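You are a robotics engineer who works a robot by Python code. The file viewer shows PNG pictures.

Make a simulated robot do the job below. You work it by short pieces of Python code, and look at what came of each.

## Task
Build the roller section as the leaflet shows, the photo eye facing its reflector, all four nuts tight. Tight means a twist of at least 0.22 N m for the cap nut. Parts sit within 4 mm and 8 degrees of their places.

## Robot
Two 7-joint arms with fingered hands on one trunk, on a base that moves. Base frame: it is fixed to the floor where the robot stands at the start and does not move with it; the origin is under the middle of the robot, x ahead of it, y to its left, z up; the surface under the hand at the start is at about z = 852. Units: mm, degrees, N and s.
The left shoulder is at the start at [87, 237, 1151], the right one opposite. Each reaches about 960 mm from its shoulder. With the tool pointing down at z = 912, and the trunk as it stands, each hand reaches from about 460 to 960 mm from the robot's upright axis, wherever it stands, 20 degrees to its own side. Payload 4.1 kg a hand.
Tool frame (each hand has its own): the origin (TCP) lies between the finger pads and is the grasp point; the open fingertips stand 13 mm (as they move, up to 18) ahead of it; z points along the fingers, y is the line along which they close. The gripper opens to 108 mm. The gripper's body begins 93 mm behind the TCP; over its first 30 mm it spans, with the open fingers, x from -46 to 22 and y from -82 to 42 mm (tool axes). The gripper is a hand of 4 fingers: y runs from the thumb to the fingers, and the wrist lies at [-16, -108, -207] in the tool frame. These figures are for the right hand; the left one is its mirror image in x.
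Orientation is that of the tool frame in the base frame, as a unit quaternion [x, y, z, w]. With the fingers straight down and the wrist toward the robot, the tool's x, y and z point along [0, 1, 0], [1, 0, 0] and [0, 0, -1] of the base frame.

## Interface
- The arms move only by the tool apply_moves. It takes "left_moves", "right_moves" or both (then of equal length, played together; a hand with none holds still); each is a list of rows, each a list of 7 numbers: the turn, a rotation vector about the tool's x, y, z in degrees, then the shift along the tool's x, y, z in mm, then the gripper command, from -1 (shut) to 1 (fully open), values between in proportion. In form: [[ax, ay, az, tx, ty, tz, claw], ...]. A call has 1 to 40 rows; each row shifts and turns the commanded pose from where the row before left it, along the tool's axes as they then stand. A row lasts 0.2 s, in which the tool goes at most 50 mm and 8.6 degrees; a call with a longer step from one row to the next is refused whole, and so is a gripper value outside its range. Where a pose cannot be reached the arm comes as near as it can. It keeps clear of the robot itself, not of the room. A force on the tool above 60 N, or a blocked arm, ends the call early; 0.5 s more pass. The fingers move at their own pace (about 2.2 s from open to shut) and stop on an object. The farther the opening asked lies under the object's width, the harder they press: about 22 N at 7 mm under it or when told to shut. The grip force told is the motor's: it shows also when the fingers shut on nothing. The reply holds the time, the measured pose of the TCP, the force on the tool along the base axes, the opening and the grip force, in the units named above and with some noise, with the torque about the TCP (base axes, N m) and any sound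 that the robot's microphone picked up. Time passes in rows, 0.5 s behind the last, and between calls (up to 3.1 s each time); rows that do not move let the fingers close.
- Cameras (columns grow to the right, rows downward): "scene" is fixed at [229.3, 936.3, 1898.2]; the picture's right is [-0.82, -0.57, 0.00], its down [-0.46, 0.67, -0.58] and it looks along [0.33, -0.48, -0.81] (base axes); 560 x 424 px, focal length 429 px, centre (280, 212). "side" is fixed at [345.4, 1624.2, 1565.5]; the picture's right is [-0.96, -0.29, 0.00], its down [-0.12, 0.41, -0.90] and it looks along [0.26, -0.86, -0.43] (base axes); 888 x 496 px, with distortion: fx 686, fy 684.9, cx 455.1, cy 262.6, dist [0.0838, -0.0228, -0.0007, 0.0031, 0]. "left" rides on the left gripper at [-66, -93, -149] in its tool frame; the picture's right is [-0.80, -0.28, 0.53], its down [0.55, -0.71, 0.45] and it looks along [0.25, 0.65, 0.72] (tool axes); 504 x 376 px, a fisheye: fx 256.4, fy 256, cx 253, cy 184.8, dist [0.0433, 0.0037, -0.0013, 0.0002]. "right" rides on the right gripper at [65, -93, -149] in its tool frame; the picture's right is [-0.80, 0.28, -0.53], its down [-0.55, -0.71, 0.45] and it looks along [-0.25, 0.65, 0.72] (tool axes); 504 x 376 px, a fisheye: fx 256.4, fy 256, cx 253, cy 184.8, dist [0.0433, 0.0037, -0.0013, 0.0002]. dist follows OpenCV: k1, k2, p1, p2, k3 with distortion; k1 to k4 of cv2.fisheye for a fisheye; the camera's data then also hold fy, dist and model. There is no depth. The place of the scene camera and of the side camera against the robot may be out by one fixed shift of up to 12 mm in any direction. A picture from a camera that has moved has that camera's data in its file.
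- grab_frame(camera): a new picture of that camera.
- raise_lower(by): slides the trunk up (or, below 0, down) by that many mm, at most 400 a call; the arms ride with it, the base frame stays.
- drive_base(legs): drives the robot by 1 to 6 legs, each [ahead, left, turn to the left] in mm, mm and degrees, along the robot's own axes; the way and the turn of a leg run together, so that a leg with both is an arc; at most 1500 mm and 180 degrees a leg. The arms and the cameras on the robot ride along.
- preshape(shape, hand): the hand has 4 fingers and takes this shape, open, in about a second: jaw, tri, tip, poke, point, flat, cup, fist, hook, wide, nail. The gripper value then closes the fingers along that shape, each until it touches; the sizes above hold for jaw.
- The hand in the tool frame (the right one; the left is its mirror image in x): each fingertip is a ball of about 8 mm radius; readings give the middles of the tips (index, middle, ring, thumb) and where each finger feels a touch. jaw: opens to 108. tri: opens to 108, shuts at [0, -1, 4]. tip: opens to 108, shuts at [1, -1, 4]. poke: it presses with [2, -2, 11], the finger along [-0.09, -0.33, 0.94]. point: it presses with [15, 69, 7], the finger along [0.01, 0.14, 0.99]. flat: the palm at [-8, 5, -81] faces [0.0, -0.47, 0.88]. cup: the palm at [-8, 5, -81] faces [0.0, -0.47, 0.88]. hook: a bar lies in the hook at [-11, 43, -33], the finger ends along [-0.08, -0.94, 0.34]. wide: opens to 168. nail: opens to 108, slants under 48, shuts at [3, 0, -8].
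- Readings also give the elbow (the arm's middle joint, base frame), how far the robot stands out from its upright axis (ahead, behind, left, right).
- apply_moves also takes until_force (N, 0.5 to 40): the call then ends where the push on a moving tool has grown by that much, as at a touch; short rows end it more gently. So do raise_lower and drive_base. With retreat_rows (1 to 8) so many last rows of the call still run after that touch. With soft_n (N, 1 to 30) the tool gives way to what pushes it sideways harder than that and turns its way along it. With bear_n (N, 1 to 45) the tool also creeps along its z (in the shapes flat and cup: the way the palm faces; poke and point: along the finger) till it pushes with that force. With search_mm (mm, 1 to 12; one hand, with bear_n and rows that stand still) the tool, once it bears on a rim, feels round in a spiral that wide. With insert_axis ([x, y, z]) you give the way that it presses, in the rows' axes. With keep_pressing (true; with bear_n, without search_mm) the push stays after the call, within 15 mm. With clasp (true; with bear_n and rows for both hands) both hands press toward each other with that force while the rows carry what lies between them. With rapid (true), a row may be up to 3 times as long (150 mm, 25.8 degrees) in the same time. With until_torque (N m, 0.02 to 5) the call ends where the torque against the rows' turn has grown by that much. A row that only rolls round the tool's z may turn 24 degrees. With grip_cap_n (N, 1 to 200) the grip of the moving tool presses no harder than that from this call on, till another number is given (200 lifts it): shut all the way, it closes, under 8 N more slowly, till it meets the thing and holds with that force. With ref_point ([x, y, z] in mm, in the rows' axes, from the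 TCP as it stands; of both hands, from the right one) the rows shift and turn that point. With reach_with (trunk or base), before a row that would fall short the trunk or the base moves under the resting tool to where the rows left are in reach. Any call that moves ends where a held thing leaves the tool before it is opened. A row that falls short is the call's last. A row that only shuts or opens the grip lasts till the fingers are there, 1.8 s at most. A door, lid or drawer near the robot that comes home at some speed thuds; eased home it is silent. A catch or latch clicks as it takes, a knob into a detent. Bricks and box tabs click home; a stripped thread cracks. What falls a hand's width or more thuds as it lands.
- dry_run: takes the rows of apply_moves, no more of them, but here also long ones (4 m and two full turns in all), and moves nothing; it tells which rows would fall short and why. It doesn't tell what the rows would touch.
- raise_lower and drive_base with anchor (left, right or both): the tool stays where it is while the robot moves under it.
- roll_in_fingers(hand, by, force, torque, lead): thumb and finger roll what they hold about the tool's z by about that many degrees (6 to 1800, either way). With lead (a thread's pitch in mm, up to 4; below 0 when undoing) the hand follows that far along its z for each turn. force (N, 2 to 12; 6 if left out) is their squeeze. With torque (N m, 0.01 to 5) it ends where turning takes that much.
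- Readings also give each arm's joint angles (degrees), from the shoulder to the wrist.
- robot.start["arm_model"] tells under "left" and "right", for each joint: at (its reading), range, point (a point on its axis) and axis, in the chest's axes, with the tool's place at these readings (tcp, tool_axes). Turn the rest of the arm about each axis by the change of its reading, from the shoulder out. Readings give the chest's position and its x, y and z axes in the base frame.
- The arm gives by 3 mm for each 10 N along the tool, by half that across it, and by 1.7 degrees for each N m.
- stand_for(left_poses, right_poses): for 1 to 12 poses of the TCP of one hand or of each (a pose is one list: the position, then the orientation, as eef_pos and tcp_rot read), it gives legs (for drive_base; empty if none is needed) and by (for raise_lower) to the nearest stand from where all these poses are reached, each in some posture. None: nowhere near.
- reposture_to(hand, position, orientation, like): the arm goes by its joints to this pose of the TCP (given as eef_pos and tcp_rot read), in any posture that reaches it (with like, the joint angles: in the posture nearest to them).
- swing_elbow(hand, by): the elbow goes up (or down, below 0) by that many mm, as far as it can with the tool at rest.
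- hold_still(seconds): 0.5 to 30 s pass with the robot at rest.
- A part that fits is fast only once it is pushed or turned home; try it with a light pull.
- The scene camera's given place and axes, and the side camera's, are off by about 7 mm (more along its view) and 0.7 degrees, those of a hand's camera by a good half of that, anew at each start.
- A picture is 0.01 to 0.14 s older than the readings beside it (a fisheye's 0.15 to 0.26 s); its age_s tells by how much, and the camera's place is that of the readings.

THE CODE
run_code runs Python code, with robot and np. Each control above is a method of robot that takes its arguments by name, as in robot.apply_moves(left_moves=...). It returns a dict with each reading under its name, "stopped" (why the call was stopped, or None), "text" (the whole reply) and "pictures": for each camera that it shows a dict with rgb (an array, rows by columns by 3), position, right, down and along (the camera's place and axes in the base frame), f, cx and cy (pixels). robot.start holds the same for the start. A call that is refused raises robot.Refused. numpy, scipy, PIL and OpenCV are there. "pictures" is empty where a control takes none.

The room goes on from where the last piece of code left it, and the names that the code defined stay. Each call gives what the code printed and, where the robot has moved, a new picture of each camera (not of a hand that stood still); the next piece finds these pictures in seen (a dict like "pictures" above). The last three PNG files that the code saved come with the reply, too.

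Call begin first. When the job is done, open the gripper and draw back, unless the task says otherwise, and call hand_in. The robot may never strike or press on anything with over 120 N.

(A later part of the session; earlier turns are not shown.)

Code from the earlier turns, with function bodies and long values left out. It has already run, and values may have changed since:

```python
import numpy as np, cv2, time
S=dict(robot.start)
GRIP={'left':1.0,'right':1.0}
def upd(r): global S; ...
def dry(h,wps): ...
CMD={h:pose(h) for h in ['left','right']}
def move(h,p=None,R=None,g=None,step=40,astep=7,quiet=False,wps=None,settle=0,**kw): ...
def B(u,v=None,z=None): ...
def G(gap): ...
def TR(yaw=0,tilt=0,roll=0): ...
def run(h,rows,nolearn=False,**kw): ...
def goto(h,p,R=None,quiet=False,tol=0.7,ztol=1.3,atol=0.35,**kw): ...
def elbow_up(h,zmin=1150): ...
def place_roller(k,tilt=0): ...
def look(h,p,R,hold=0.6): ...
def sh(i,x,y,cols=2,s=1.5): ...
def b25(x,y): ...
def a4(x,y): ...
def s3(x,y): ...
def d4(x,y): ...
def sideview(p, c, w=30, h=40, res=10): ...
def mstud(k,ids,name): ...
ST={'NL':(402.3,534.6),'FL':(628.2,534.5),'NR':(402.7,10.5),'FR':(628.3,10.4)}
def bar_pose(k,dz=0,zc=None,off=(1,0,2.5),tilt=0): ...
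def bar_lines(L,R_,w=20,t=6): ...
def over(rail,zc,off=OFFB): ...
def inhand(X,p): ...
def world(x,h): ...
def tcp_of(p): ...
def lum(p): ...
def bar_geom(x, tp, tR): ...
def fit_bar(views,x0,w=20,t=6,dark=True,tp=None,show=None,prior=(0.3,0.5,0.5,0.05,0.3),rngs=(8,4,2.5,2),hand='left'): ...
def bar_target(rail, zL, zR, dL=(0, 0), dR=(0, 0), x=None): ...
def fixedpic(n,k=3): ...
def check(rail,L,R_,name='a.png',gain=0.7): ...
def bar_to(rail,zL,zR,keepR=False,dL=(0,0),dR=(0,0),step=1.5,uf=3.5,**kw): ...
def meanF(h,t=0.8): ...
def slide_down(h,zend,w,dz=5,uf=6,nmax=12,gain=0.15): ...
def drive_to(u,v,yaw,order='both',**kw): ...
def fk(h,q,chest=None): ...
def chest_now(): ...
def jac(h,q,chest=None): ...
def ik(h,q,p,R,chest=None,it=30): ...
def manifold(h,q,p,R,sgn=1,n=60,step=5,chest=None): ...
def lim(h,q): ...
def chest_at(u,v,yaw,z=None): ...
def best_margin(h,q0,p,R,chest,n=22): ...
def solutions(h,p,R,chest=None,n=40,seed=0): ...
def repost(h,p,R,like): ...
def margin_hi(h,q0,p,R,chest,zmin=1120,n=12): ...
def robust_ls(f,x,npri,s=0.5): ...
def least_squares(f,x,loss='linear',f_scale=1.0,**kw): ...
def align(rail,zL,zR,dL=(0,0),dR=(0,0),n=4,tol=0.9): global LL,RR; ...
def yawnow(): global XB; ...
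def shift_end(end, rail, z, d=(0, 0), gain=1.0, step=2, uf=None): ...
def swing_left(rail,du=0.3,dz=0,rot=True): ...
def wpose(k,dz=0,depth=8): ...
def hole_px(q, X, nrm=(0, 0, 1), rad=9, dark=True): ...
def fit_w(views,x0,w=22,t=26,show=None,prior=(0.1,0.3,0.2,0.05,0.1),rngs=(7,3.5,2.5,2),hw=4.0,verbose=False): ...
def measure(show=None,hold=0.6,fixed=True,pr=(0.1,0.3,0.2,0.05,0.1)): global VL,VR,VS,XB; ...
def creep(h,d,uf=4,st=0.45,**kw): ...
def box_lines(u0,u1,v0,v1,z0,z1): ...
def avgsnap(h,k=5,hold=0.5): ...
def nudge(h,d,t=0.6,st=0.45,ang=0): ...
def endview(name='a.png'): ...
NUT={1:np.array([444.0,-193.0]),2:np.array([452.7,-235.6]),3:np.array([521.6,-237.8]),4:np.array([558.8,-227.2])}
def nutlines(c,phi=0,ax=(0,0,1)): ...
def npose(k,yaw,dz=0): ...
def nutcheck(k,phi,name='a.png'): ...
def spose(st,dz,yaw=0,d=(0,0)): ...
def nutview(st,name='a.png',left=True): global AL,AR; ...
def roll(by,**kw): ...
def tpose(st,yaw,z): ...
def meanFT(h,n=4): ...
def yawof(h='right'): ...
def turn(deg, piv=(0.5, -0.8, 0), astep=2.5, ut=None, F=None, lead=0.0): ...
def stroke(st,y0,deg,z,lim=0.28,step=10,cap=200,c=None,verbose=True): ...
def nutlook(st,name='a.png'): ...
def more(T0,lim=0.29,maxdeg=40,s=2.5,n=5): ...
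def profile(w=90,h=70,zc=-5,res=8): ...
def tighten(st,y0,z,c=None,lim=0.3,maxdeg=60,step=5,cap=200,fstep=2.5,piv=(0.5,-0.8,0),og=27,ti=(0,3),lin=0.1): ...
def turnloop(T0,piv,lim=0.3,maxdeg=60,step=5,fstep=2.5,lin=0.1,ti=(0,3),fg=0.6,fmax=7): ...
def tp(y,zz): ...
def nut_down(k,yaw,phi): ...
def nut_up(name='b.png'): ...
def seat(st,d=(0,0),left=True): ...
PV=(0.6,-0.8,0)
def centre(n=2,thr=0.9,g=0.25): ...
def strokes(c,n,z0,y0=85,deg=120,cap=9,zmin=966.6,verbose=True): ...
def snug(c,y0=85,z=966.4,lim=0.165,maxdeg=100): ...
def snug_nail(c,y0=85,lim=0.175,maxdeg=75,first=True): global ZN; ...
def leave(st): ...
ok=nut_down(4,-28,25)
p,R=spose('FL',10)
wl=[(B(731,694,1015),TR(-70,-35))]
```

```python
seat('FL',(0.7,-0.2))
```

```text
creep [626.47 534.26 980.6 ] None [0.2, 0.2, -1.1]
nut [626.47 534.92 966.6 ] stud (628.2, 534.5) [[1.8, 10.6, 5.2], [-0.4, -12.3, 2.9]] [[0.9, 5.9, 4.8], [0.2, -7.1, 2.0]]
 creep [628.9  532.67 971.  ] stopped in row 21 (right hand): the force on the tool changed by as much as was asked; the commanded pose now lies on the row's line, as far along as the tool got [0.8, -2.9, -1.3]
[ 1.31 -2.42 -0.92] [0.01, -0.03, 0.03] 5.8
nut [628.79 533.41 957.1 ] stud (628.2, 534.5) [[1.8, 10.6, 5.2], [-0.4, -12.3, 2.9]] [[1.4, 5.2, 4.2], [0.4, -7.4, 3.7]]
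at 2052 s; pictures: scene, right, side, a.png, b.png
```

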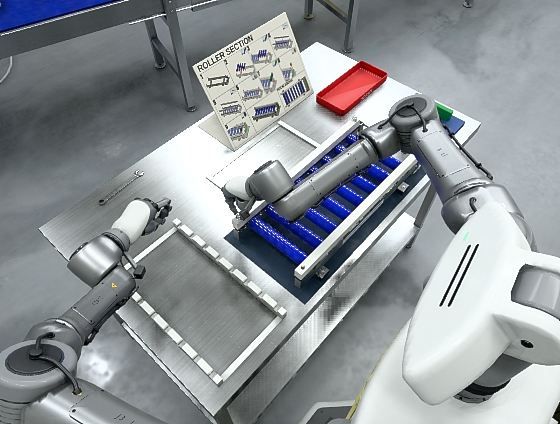

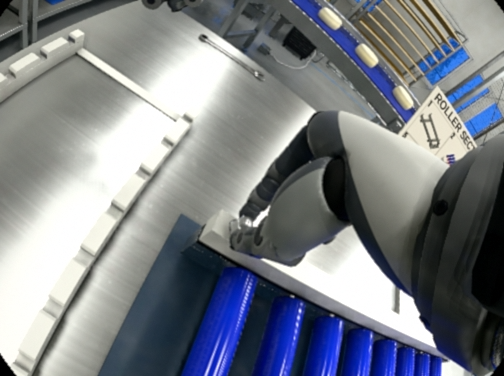

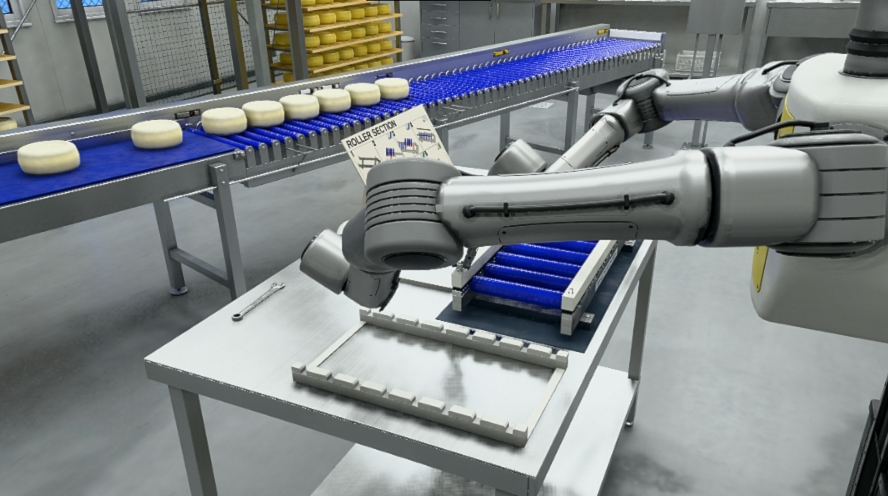

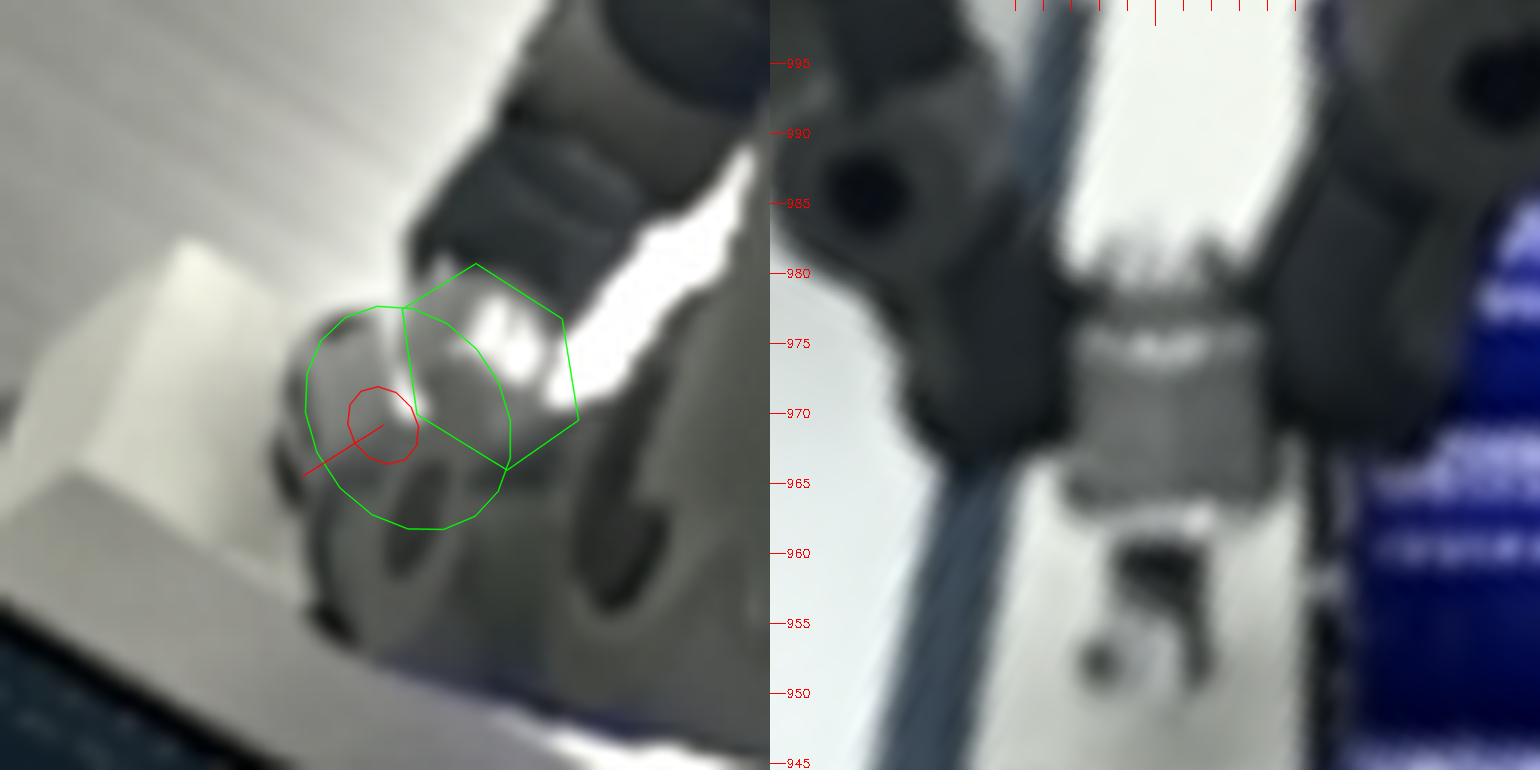

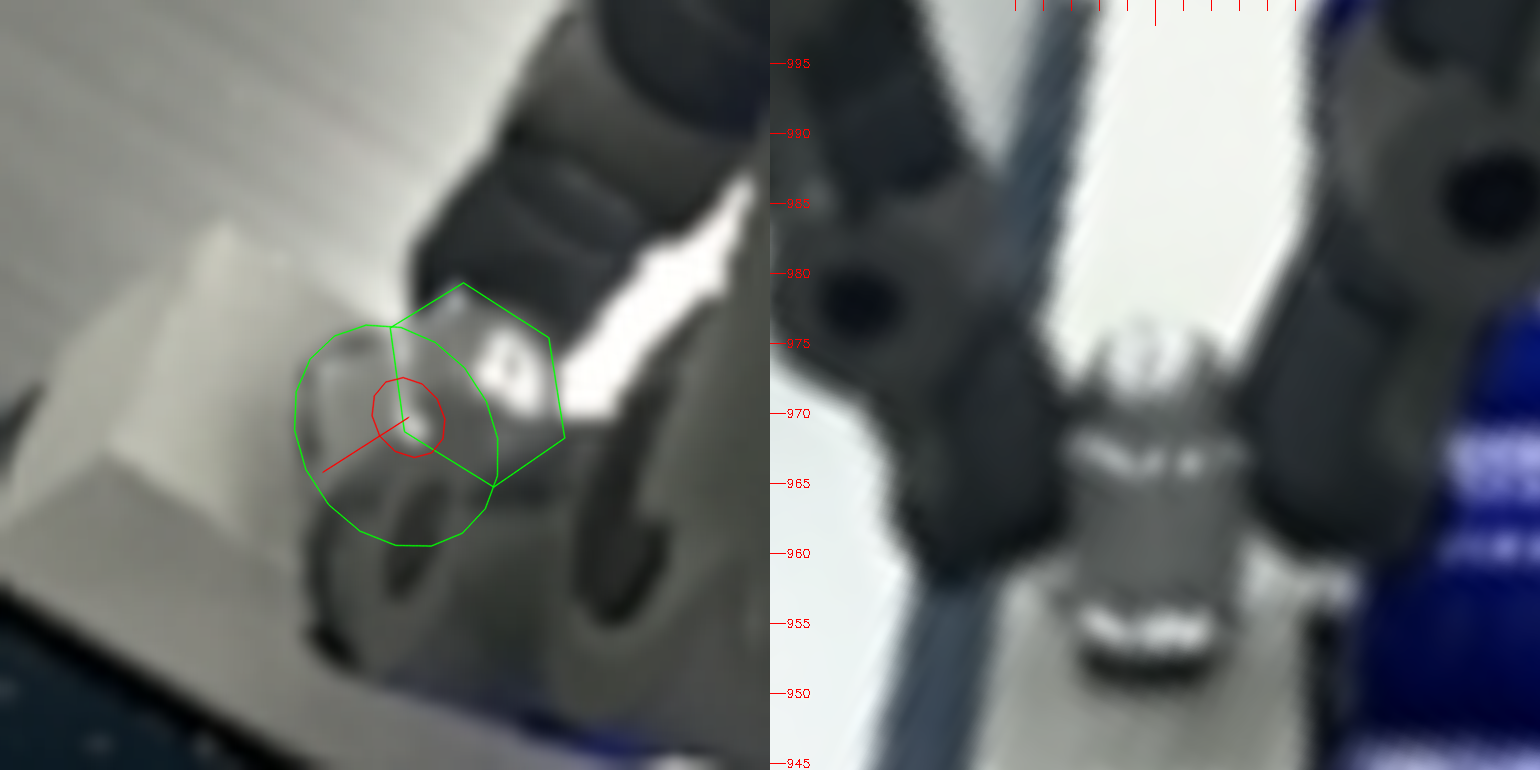

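```python
nudge('right',(0.3,-0.5,-0.6))
turn(35,piv=PV,astep=4,lead=1.25)
zz=strokes((628.4,534.1),5,969.6)
nutview('FL','b.png')
```

```text
nudge (0.3, -0.5, -0.6) [628.89 532.77 970.9 ] F [ 1.   -2.68  0.08] [0.0, -0.01, -0.01]
0 -35.0 [629.5  533.45 970.6 ] F [0.56 1.46 0.21] [ 2.37 -0.37  1.83] Tz 0.03 8.8 8.3 [[-0.3, 4.9, 4.8], [1.7, -8.3, 3.2]] [[-0.1, 5.4, 5.6], [0.4, -7.9, 2.9]] 
1 -35.3 [628.42 533.21 968.6 ] F [ 0.73  1.74 -0.09] [0.73 1.42 0.05] Tz 0.0 7.8 7.9 [[0.5, 7.3, 5.6], [0.4, -5.3, 2.9]] [[1.0, 5.9, 3.3], [1.4, -7.5, 2.7]] 
2 -35.4 [629.05 533.09 968.2 ] F [0.62 3.1  0.05] [1.41 0.66 0.35] Tz 0.03 5.5 4.8 [[0.2, 6.0, 5.0], [1.2, -6.4, 2.9]] [[1.6, 5.2, 4.9], [1.0, -7.6, 3.3]] 
3 -35.2 [628.13 532.36 968.  ] F [0.98 1.57 0.04] [-0.81  2.43 -0.34] Tz 0.02 8.4 9.4 [[0.6, 7.1, 4.8], [0.6, -6.0, 3.1]] [[1.3, 4.8, 4.3], [1.2, -8.4, 3.2]] 
4 -34.9 [628.38 531.28 968.5 ] F [0.49 2.24 0.1 ] [-0.09  1.31  0.36] Tz 0.01 9.4 9.4 [[0.4, 5.5, 4.1], [1.1, -6.9, 3.1]] [[1.1, 5.1, 4.0], [0.6, -8.2, 2.7]] 
nut [628.98 531.96 954.5 ] stud (628.2, 534.5) [[0.9, 9.6, 3.5], [-1.0, -13.3, 3.2]] [[0.0, 4.9, 3.6], [1.2, -7.9, 3.2]]
at 2122 s; pictures: scene, right, side, b.png
```

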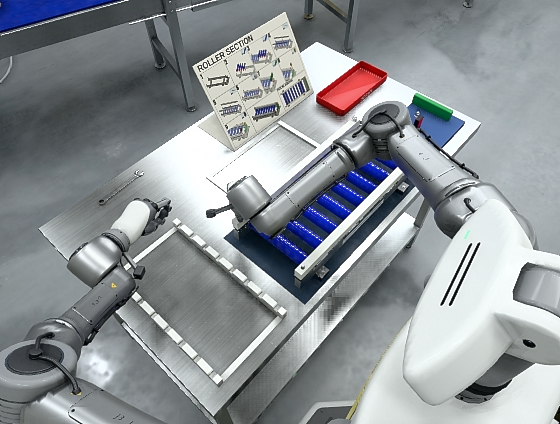

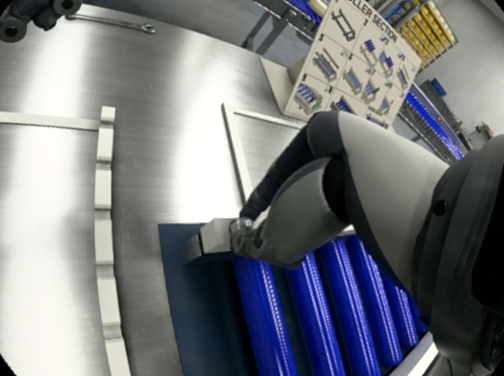

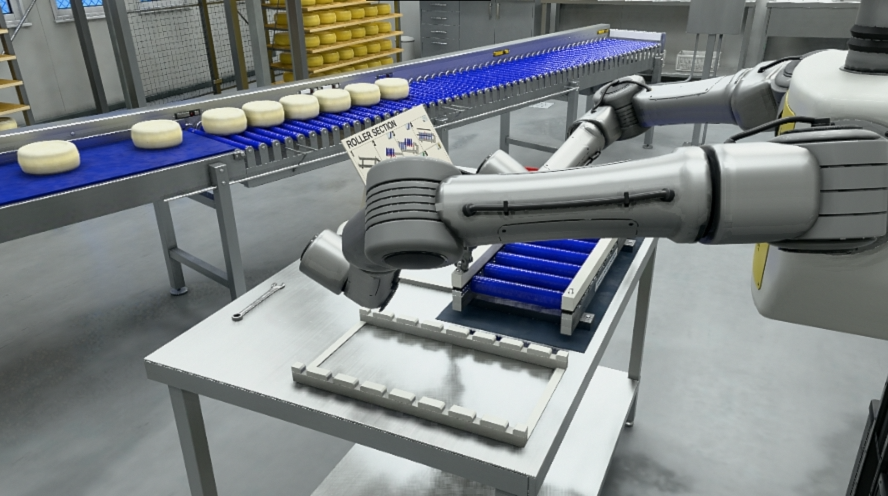

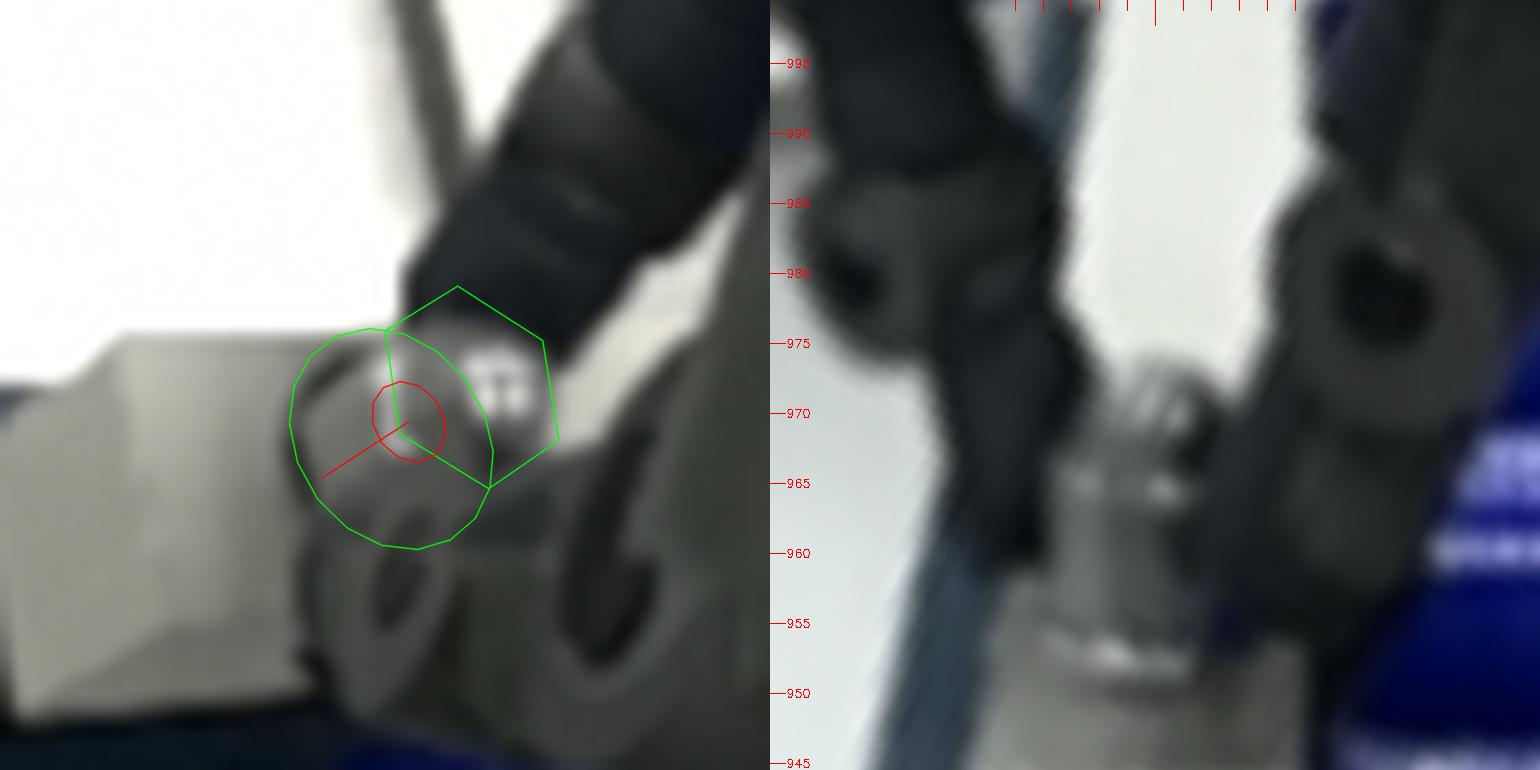

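```python
zz=strokes((628.5,534.6),7,967.4,zmin=966.3,cap=10)
nutview('FL','b.png')
if zz: print(snug_nail((628.5,534.5),maxdeg=60))
```

```text
0 -35.1 [627.76 532.92 967.9 ] F [0.83 2.27 0.22] [-1.61  1.63  0.14] Tz 0.04 6.3 5.3 [[1.9, 7.7, 4.7], [0.8, -5.7, 3.3]] [[1.0, 4.6, 5.0], [0.4, -7.5, 3.7]] 
1 -34.9 [629.01 533.39 966.9 ] F [0.44 1.56 0.48] [-0.11  1.22 -0.14] Tz 0.02 6.3 6.5 [[-0.4, 6.6, 4.7], [1.4, -6.4, 3.4]] [[-0.2, 4.8, 6.4], [1.3, -8.1, 3.0]] 
2 -35.3 [628.42 532.5  966.9 ] F [0.3  1.21 0.41] [-2.06  2.07 -0.02] Tz 0.03 8.0 10.8 [[1.3, 7.4, 4.7], [1.2, -6.1, 3.2]] [[0.1, 6.1, 3.5], [1.2, -7.9, 2.2]] 
3 -35.2 [627.79 531.91 966.9 ] F [ 0.34 -0.04 -0.07] [-4.1  -0.38  0.09] Tz 0.01 10.2 9.7 [[0.3, 7.2, 3.9], [1.5, -6.5, 2.8]] [[1.0, 5.8, 4.1], [0.7, -8.5, 2.7]] 
4 -35.4 [627.15 531.42 966.3 ] F [ 0.57  0.77 -0.26] [-4.32 -1.11 -0.09] Tz 0.02 10.5 9.0 [[0.2, 7.3, 4.4], [0.7, -5.4, 2.4]] [[0.8, 5.0, 3.7], [1.7, -8.3, 2.6]] 
5 -35.2 [628.18 531.26 966.8 ] F [ 0.08  0.9  -0.04] [-4.26  1.35 -0.16] Tz 0.02 8.4 9.0 [[0.0, 7.6, 4.1], [1.4, -6.8, 3.0]] [[0.8, 5.3, 4.4], [1.3, -8.1, 4.2]] 
right t=2215.9 pos=[693.  438.5 966.2] eul=[ -0.2    0.3  -14.95] F=[-1.8, -4.0, -0.2] T=[-0.02, 0.03, 0.07] gap=9.9 gf=10.3 elb=[ 389.  186. 1265.] stop=stopped in row 17 (right hand): the force on the tool changed by as much as was asked; the commanded pose now lies on the row's line, as far along as the tool got stopped in row 17 (right hand): the force on the tool changed by as much as was asked; the commanded pose now lies on the row's line, as far along as the tool got
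6 -7.4 [628.  527.4 966.2] F [0.58 0.59 0.81] [-1.23 -5.18 -0.21] Tz 0.04 10.6 10.0 [[0.2, 7.3, 4.8], [0.2, -5.6, 2.8]] [[2.5, 5.3, 3.4], [3.8, -7.0, 2.3]] stopped in row 17 (right hand): the force on the tool changed by as much as was asked; the commanded pose now lies on the row's line, as far along as the tool got
nut [628.01 528.05 952.2 ] stud (628.2, 534.5) [[1.4, 8.2, 2.8], [0.5, -12.1, 2.8]] [[2.1, 5.3, 2.7], [4.6, -6.8, 2.6]]
at 2217 s; pictures: scene, right, side, b.png
```

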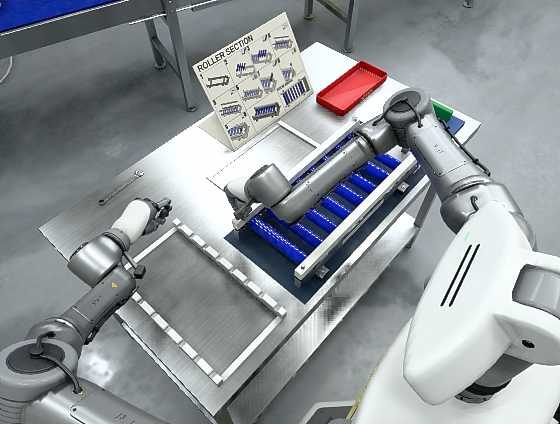

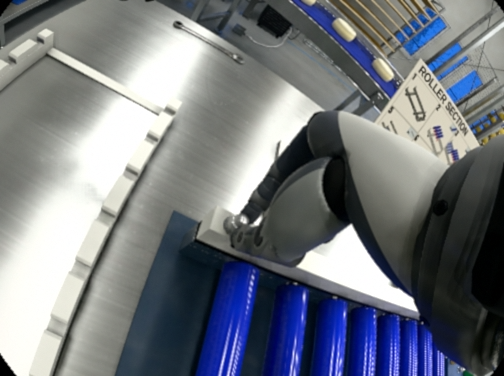

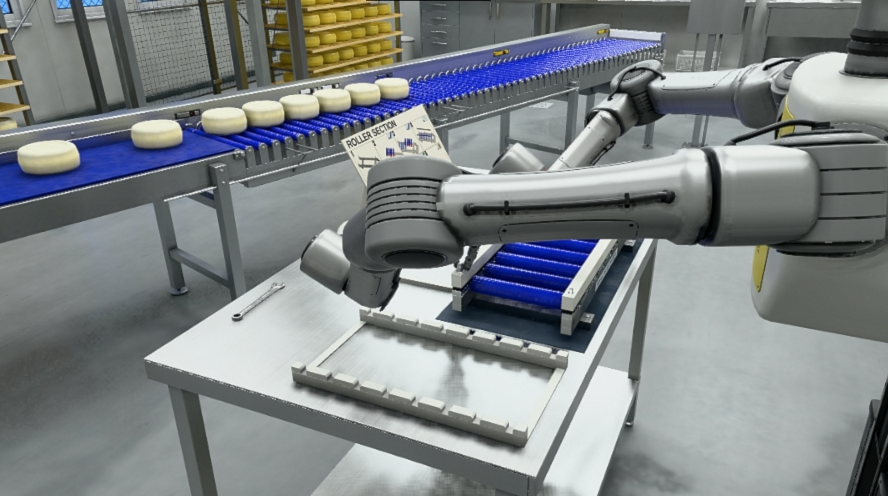

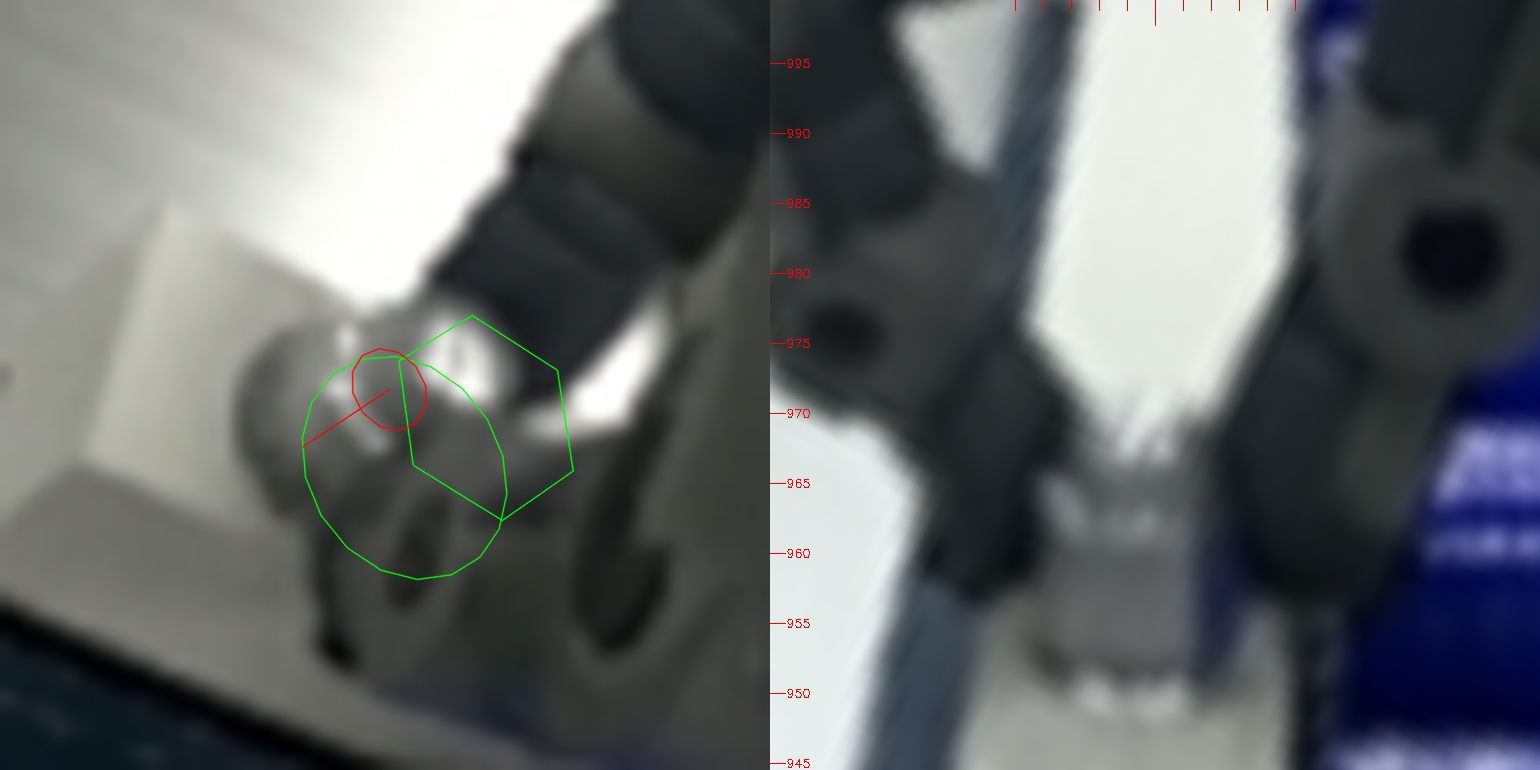

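```python
best,done=snug_nail((628.5,534.5),maxdeg=60); print(best,done)
if best<0.15 and done>=59: print(snug_nail((628.5,534.5),maxdeg=60,first=False))
```

```text
creep [631.01 534.97 954.2 ] stopped in row 19 (right hand): the force on the tool changed by as much as was asked; the commanded pose now lies on the row's line, as far along as the tool got [0.5, 0.8, 1.1]
[[4.2, 18.2, 0.4], None, None, None]
 nudge (0, 0, 0.9) [629.69 534.29 953.1 ] F [-0.18  0.64  1.19] [0.02, 0.01, 0.0]
grip 85.2 [631.49 532.92 954.5 ] F [ 0.26 -2.68  0.01] T0 0.01 7.7 21.9 [[1.4, 8.0, -4.2], [-0.1, -7.5, -1.7]] [[1.8, 13.0, -7.7], [2.4, -12.1, -8.3]]
   77.3 954.7 F [ 0.39 -2.59  0.48] Tz 0.037 7.7 22.2 [[1.6, 7.9, -6.7], [-0.3, -6.7, -1.9]]  
   69.2 954.8 F [ 1.67 -1.43 -0.22] Tz 0.057 7.5 21.5 [[1.2, 8.6, -6.3], [2.6, -6.7, -9.1]]  
   61.5 954.9 F [-1.93 -1.1   0.05] Tz 0.083 6.9 21.8 [[2.0, 7.8, -6.8], [4.1, -5.9, -8.1]]  
   53.1 954.0 F [ 0.55 -3.56  0.04] Tz 0.08 7.0 22.3 [[3.6, 7.0, -5.5], [3.9, -5.8, -7.7]]  
   45.3 954.5 F [ 0.3  -3.22  0.09] Tz 0.11 7.1 22.3 [[2.4, 9.0, -6.0], [3.5, -6.4, -7.1]]  
   37.6 954.8 F [ 0.5  -2.93 -0.19] Tz 0.147 7.2 21.9 [[1.6, 8.5, -6.5], [3.1, -5.9, -7.6]]  
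   33.7 952.4 F [-4.89  0.05  0.16] Tz 0.063 5.6 22.1 [[0.9, 5.2, -2.5], [-3.1, -4.7, -1.7]]  
   25.8 955.2 F [-20.16  12.94   1.41] Tz -0.003 0.0 22.3 [None, [-0.6, -1.6, -3.8]]  
0.14666666666666667 60
grip 85.2 [627.88 534.24 953.4 ] F [-5.74  0.38  0.41] T0 0.007 8.0 22.5 [[-0.8, 6.4, -1.7], [0.6, -7.2, -9.1]] [[4.5, 11.2, -7.3], [0.4, -12.8, -9.9]]
   77.3 953.6 F [-3.24  0.64  0.79] Tz 0.107 8.0 22.1 [[-0.3, 6.4, -3.0], [1.6, -6.7, -8.1]]  
   69.2 953.6 F [-4.91  2.17  0.61] Tz 0.11 8.2 21.6 [[-0.3, 7.3, -3.5], [-0.3, -7.2, -4.0]]  
   61.0 954.5 F [-8.14  3.4   0.26] Tz -0.03 8.2 22.2 [[2.4, 7.8, -5.1], [-0.8, -6.5, -4.2]]  
(np.float64(0.10999999999999999), 24)
at 2287 s; pictures: scene, right, side
```

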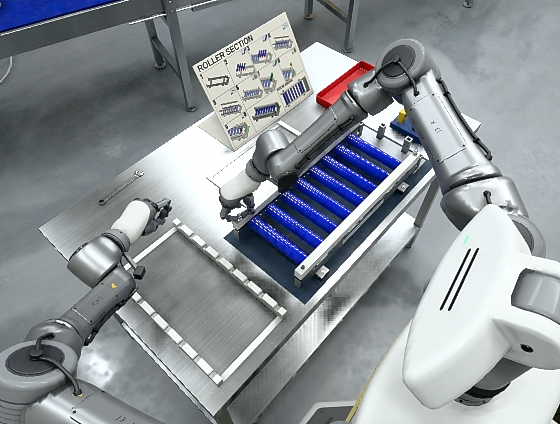

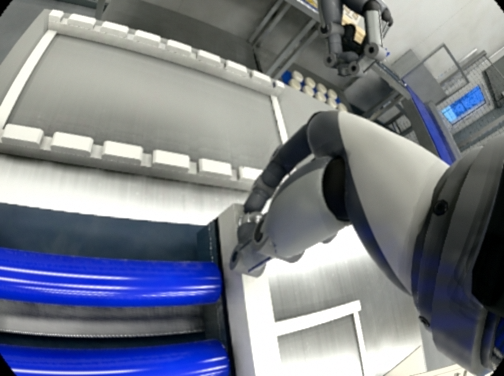

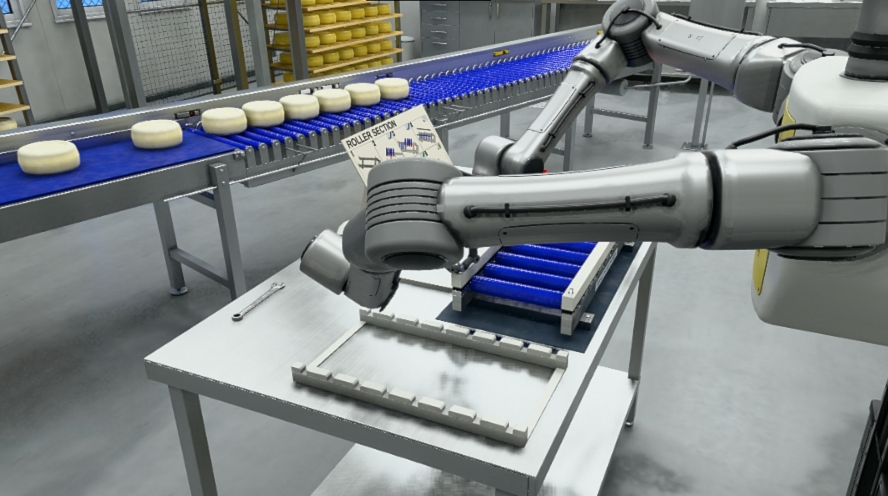

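```python
leave('FL')
move('right',B(600,500,1050),TR(0,0),quiet=True)
move('left',B(700,700,1040),TR(-70,-35),quiet=True)
drive_to(-60,190,0)
p,R=npose(3,13,32); print(dry('right',[(B(540,-130,1030),TR(5,0)),(p+[0,0,60],R),(p,R),(p-[0,0,34],R)]))
move('right',wps=[(B(540,-130,1030),TR(5,0)),(p+[0,0,60],R)],quiet=True)
goto('right',p,R,step=10,until_force=4)
nutcheck(3,13); print(S['right_joint angles'])
```

```text
[ 525.42  594.97 1158.75] [ 619.94  813.35 1080.84]
base [-53.34 185.53] 0.2 None 
every row is in reach
right fingertips at the last pose, as now bent (base frame): [[504.0, -305.0, 879.0], [484.0, -316.0, 933.0], [481.0, -335.0, 943.0], [467.0, -310.0, 880.0]]
goto right True T [ 522.26 -238.47  917.4 ] err [-0.69 -0.06  0.2 ] [-0.08 -0.08  0.03] elb [ 108. -428. 1316.] gap 19.3 tries 0
[47.8, 84.9, -89.1, 110.7, 23.3, -23.2, 72.1]
at 2310 s; pictures: scene, right, left, side, b.png, a.png
```

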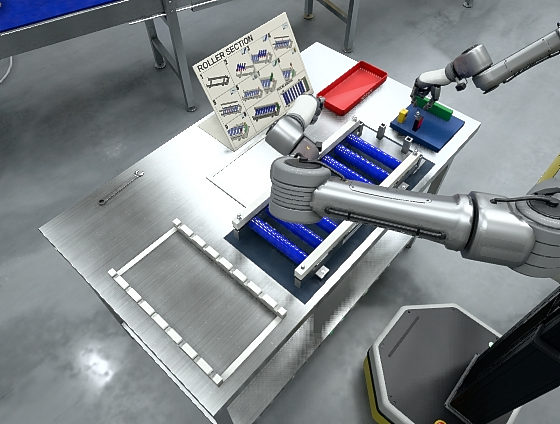

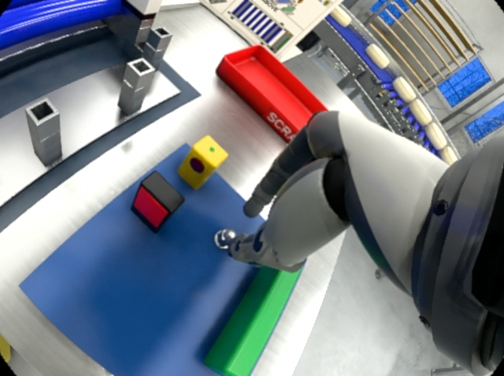

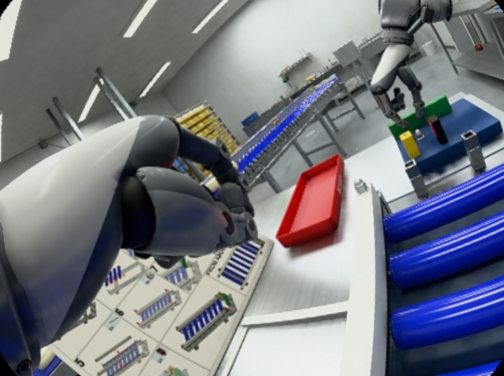

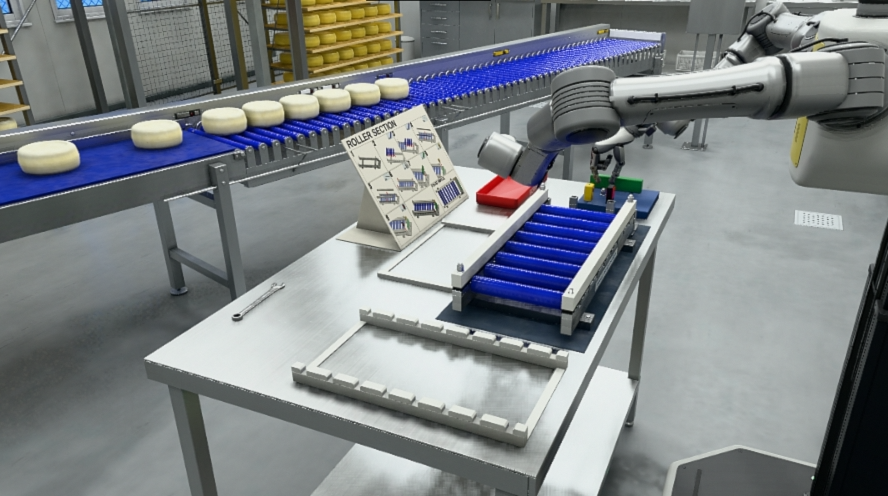

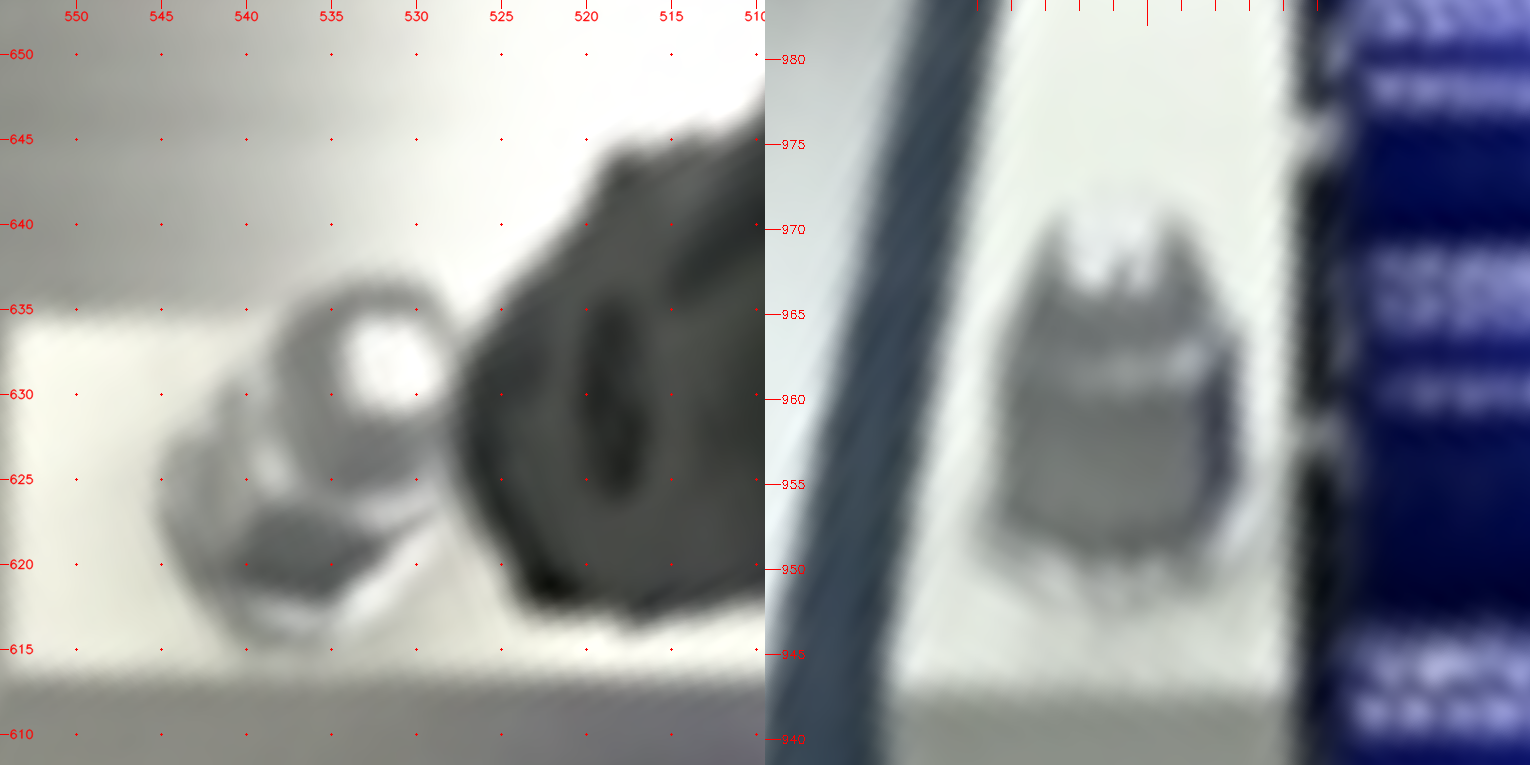

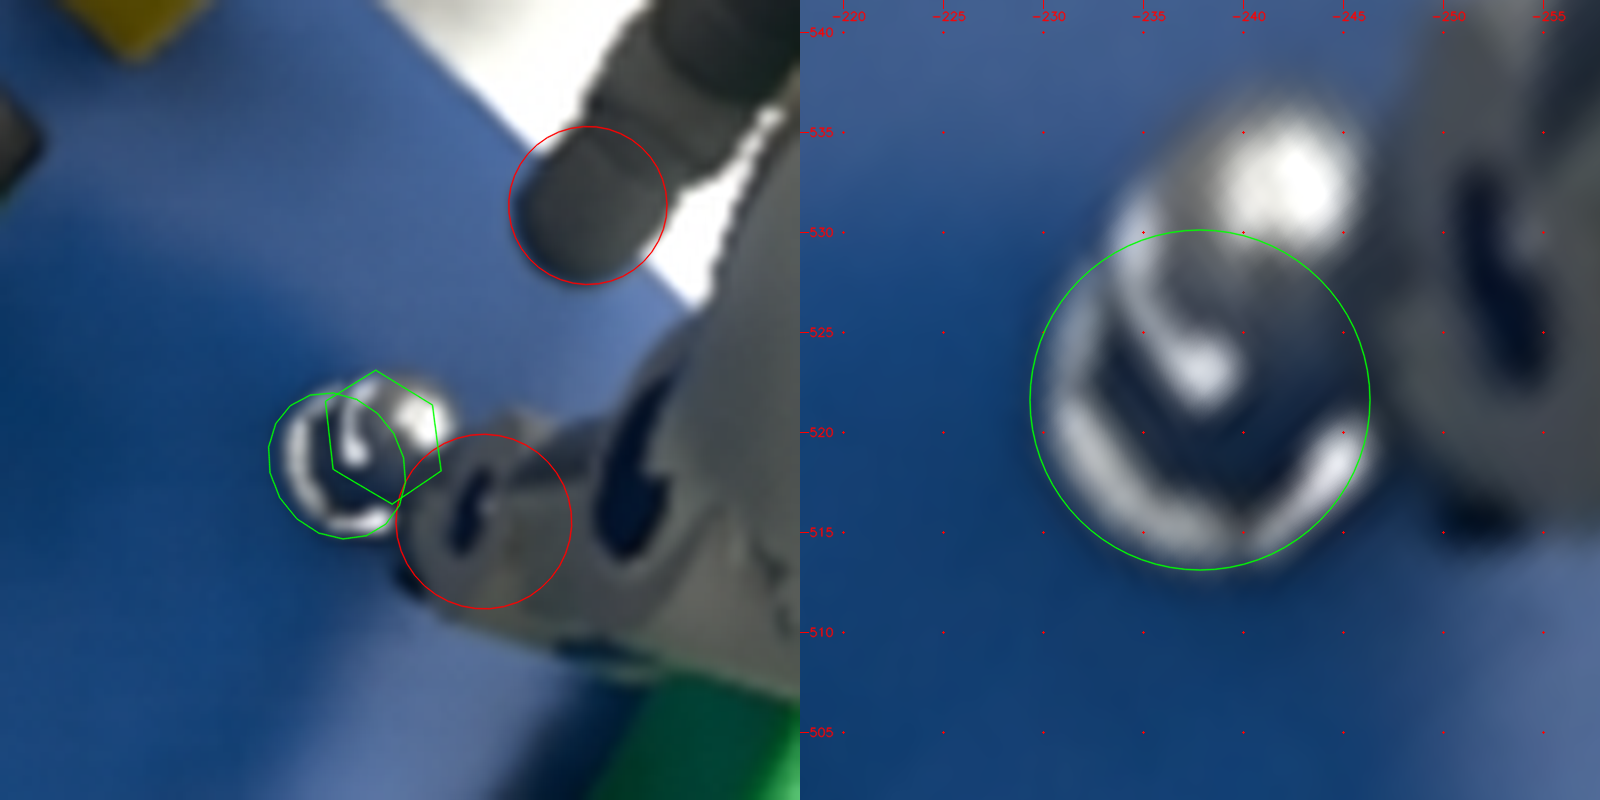

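```python
NUT[3]=np.array([522.3,-238.5])
ok=nut_down(3,13,13); print(ok)
if ok:
    nut_up()
```

```text
goto right True T [ 522.32 -239.68  892.5 ] err [0.01 0.35 0.1 ] [-0.08 -0.08  0.03] elb [ 112. -426. 1294.] gap 19.3 tries 1
 creep [ 524.17 -238.42  884.8 ] stopped in row 21 (right hand): the force on the tool changed by as much as was asked; the commanded pose now lies on the row's line, as far along as the tool got [0.7, -0.7, 1.5]
[ 0.09 -0.15  0.84] [[1.7, 20.6, 13.6], None, None, None] [ 524.07 -238.43  884.8 ] [ 522.29 -239.32  885.6 ]
True
right t=2321.3 pos=[ 487.3 -306.6  884.5] eul=[0.08 0.08 5.27] F=[-0.6, 0.0, -0.4] T=[0.0, 0.02, 0.0] gap=11.3 gf=8.4 elb=[ 114. -428. 1289.] stop=None [[0.7, 12.6, 4.2], [-8.7, -3.1, -59.8], [-27.4, -6.8, -70.1], [0.3, -12.0, 3.3]] 
right t=2323.6 pos=[ 485.9 -306.5  955.9] eul=[0.08 0.08 5.27] F=[0.6, -0.1, 1.3] T=[-0.01, -0.01, 0.0] gap=10.6 gf=8.1 elb=[  99. -429. 1343.] stop=None 
[-0.08 -0.01  0.08] [[0.4, 7.9, 3.7], None, None, [0.1, -6.1, 3.3]] [[0.7, 12.6, 4.2], [-9.1, -1.5, -62.5], [-26.8, -3.8, -71.6], [0.3, -12.0, 3.3]] 10.9
at 2325 s; pictures: scene, right, side, a.png, b.png
```

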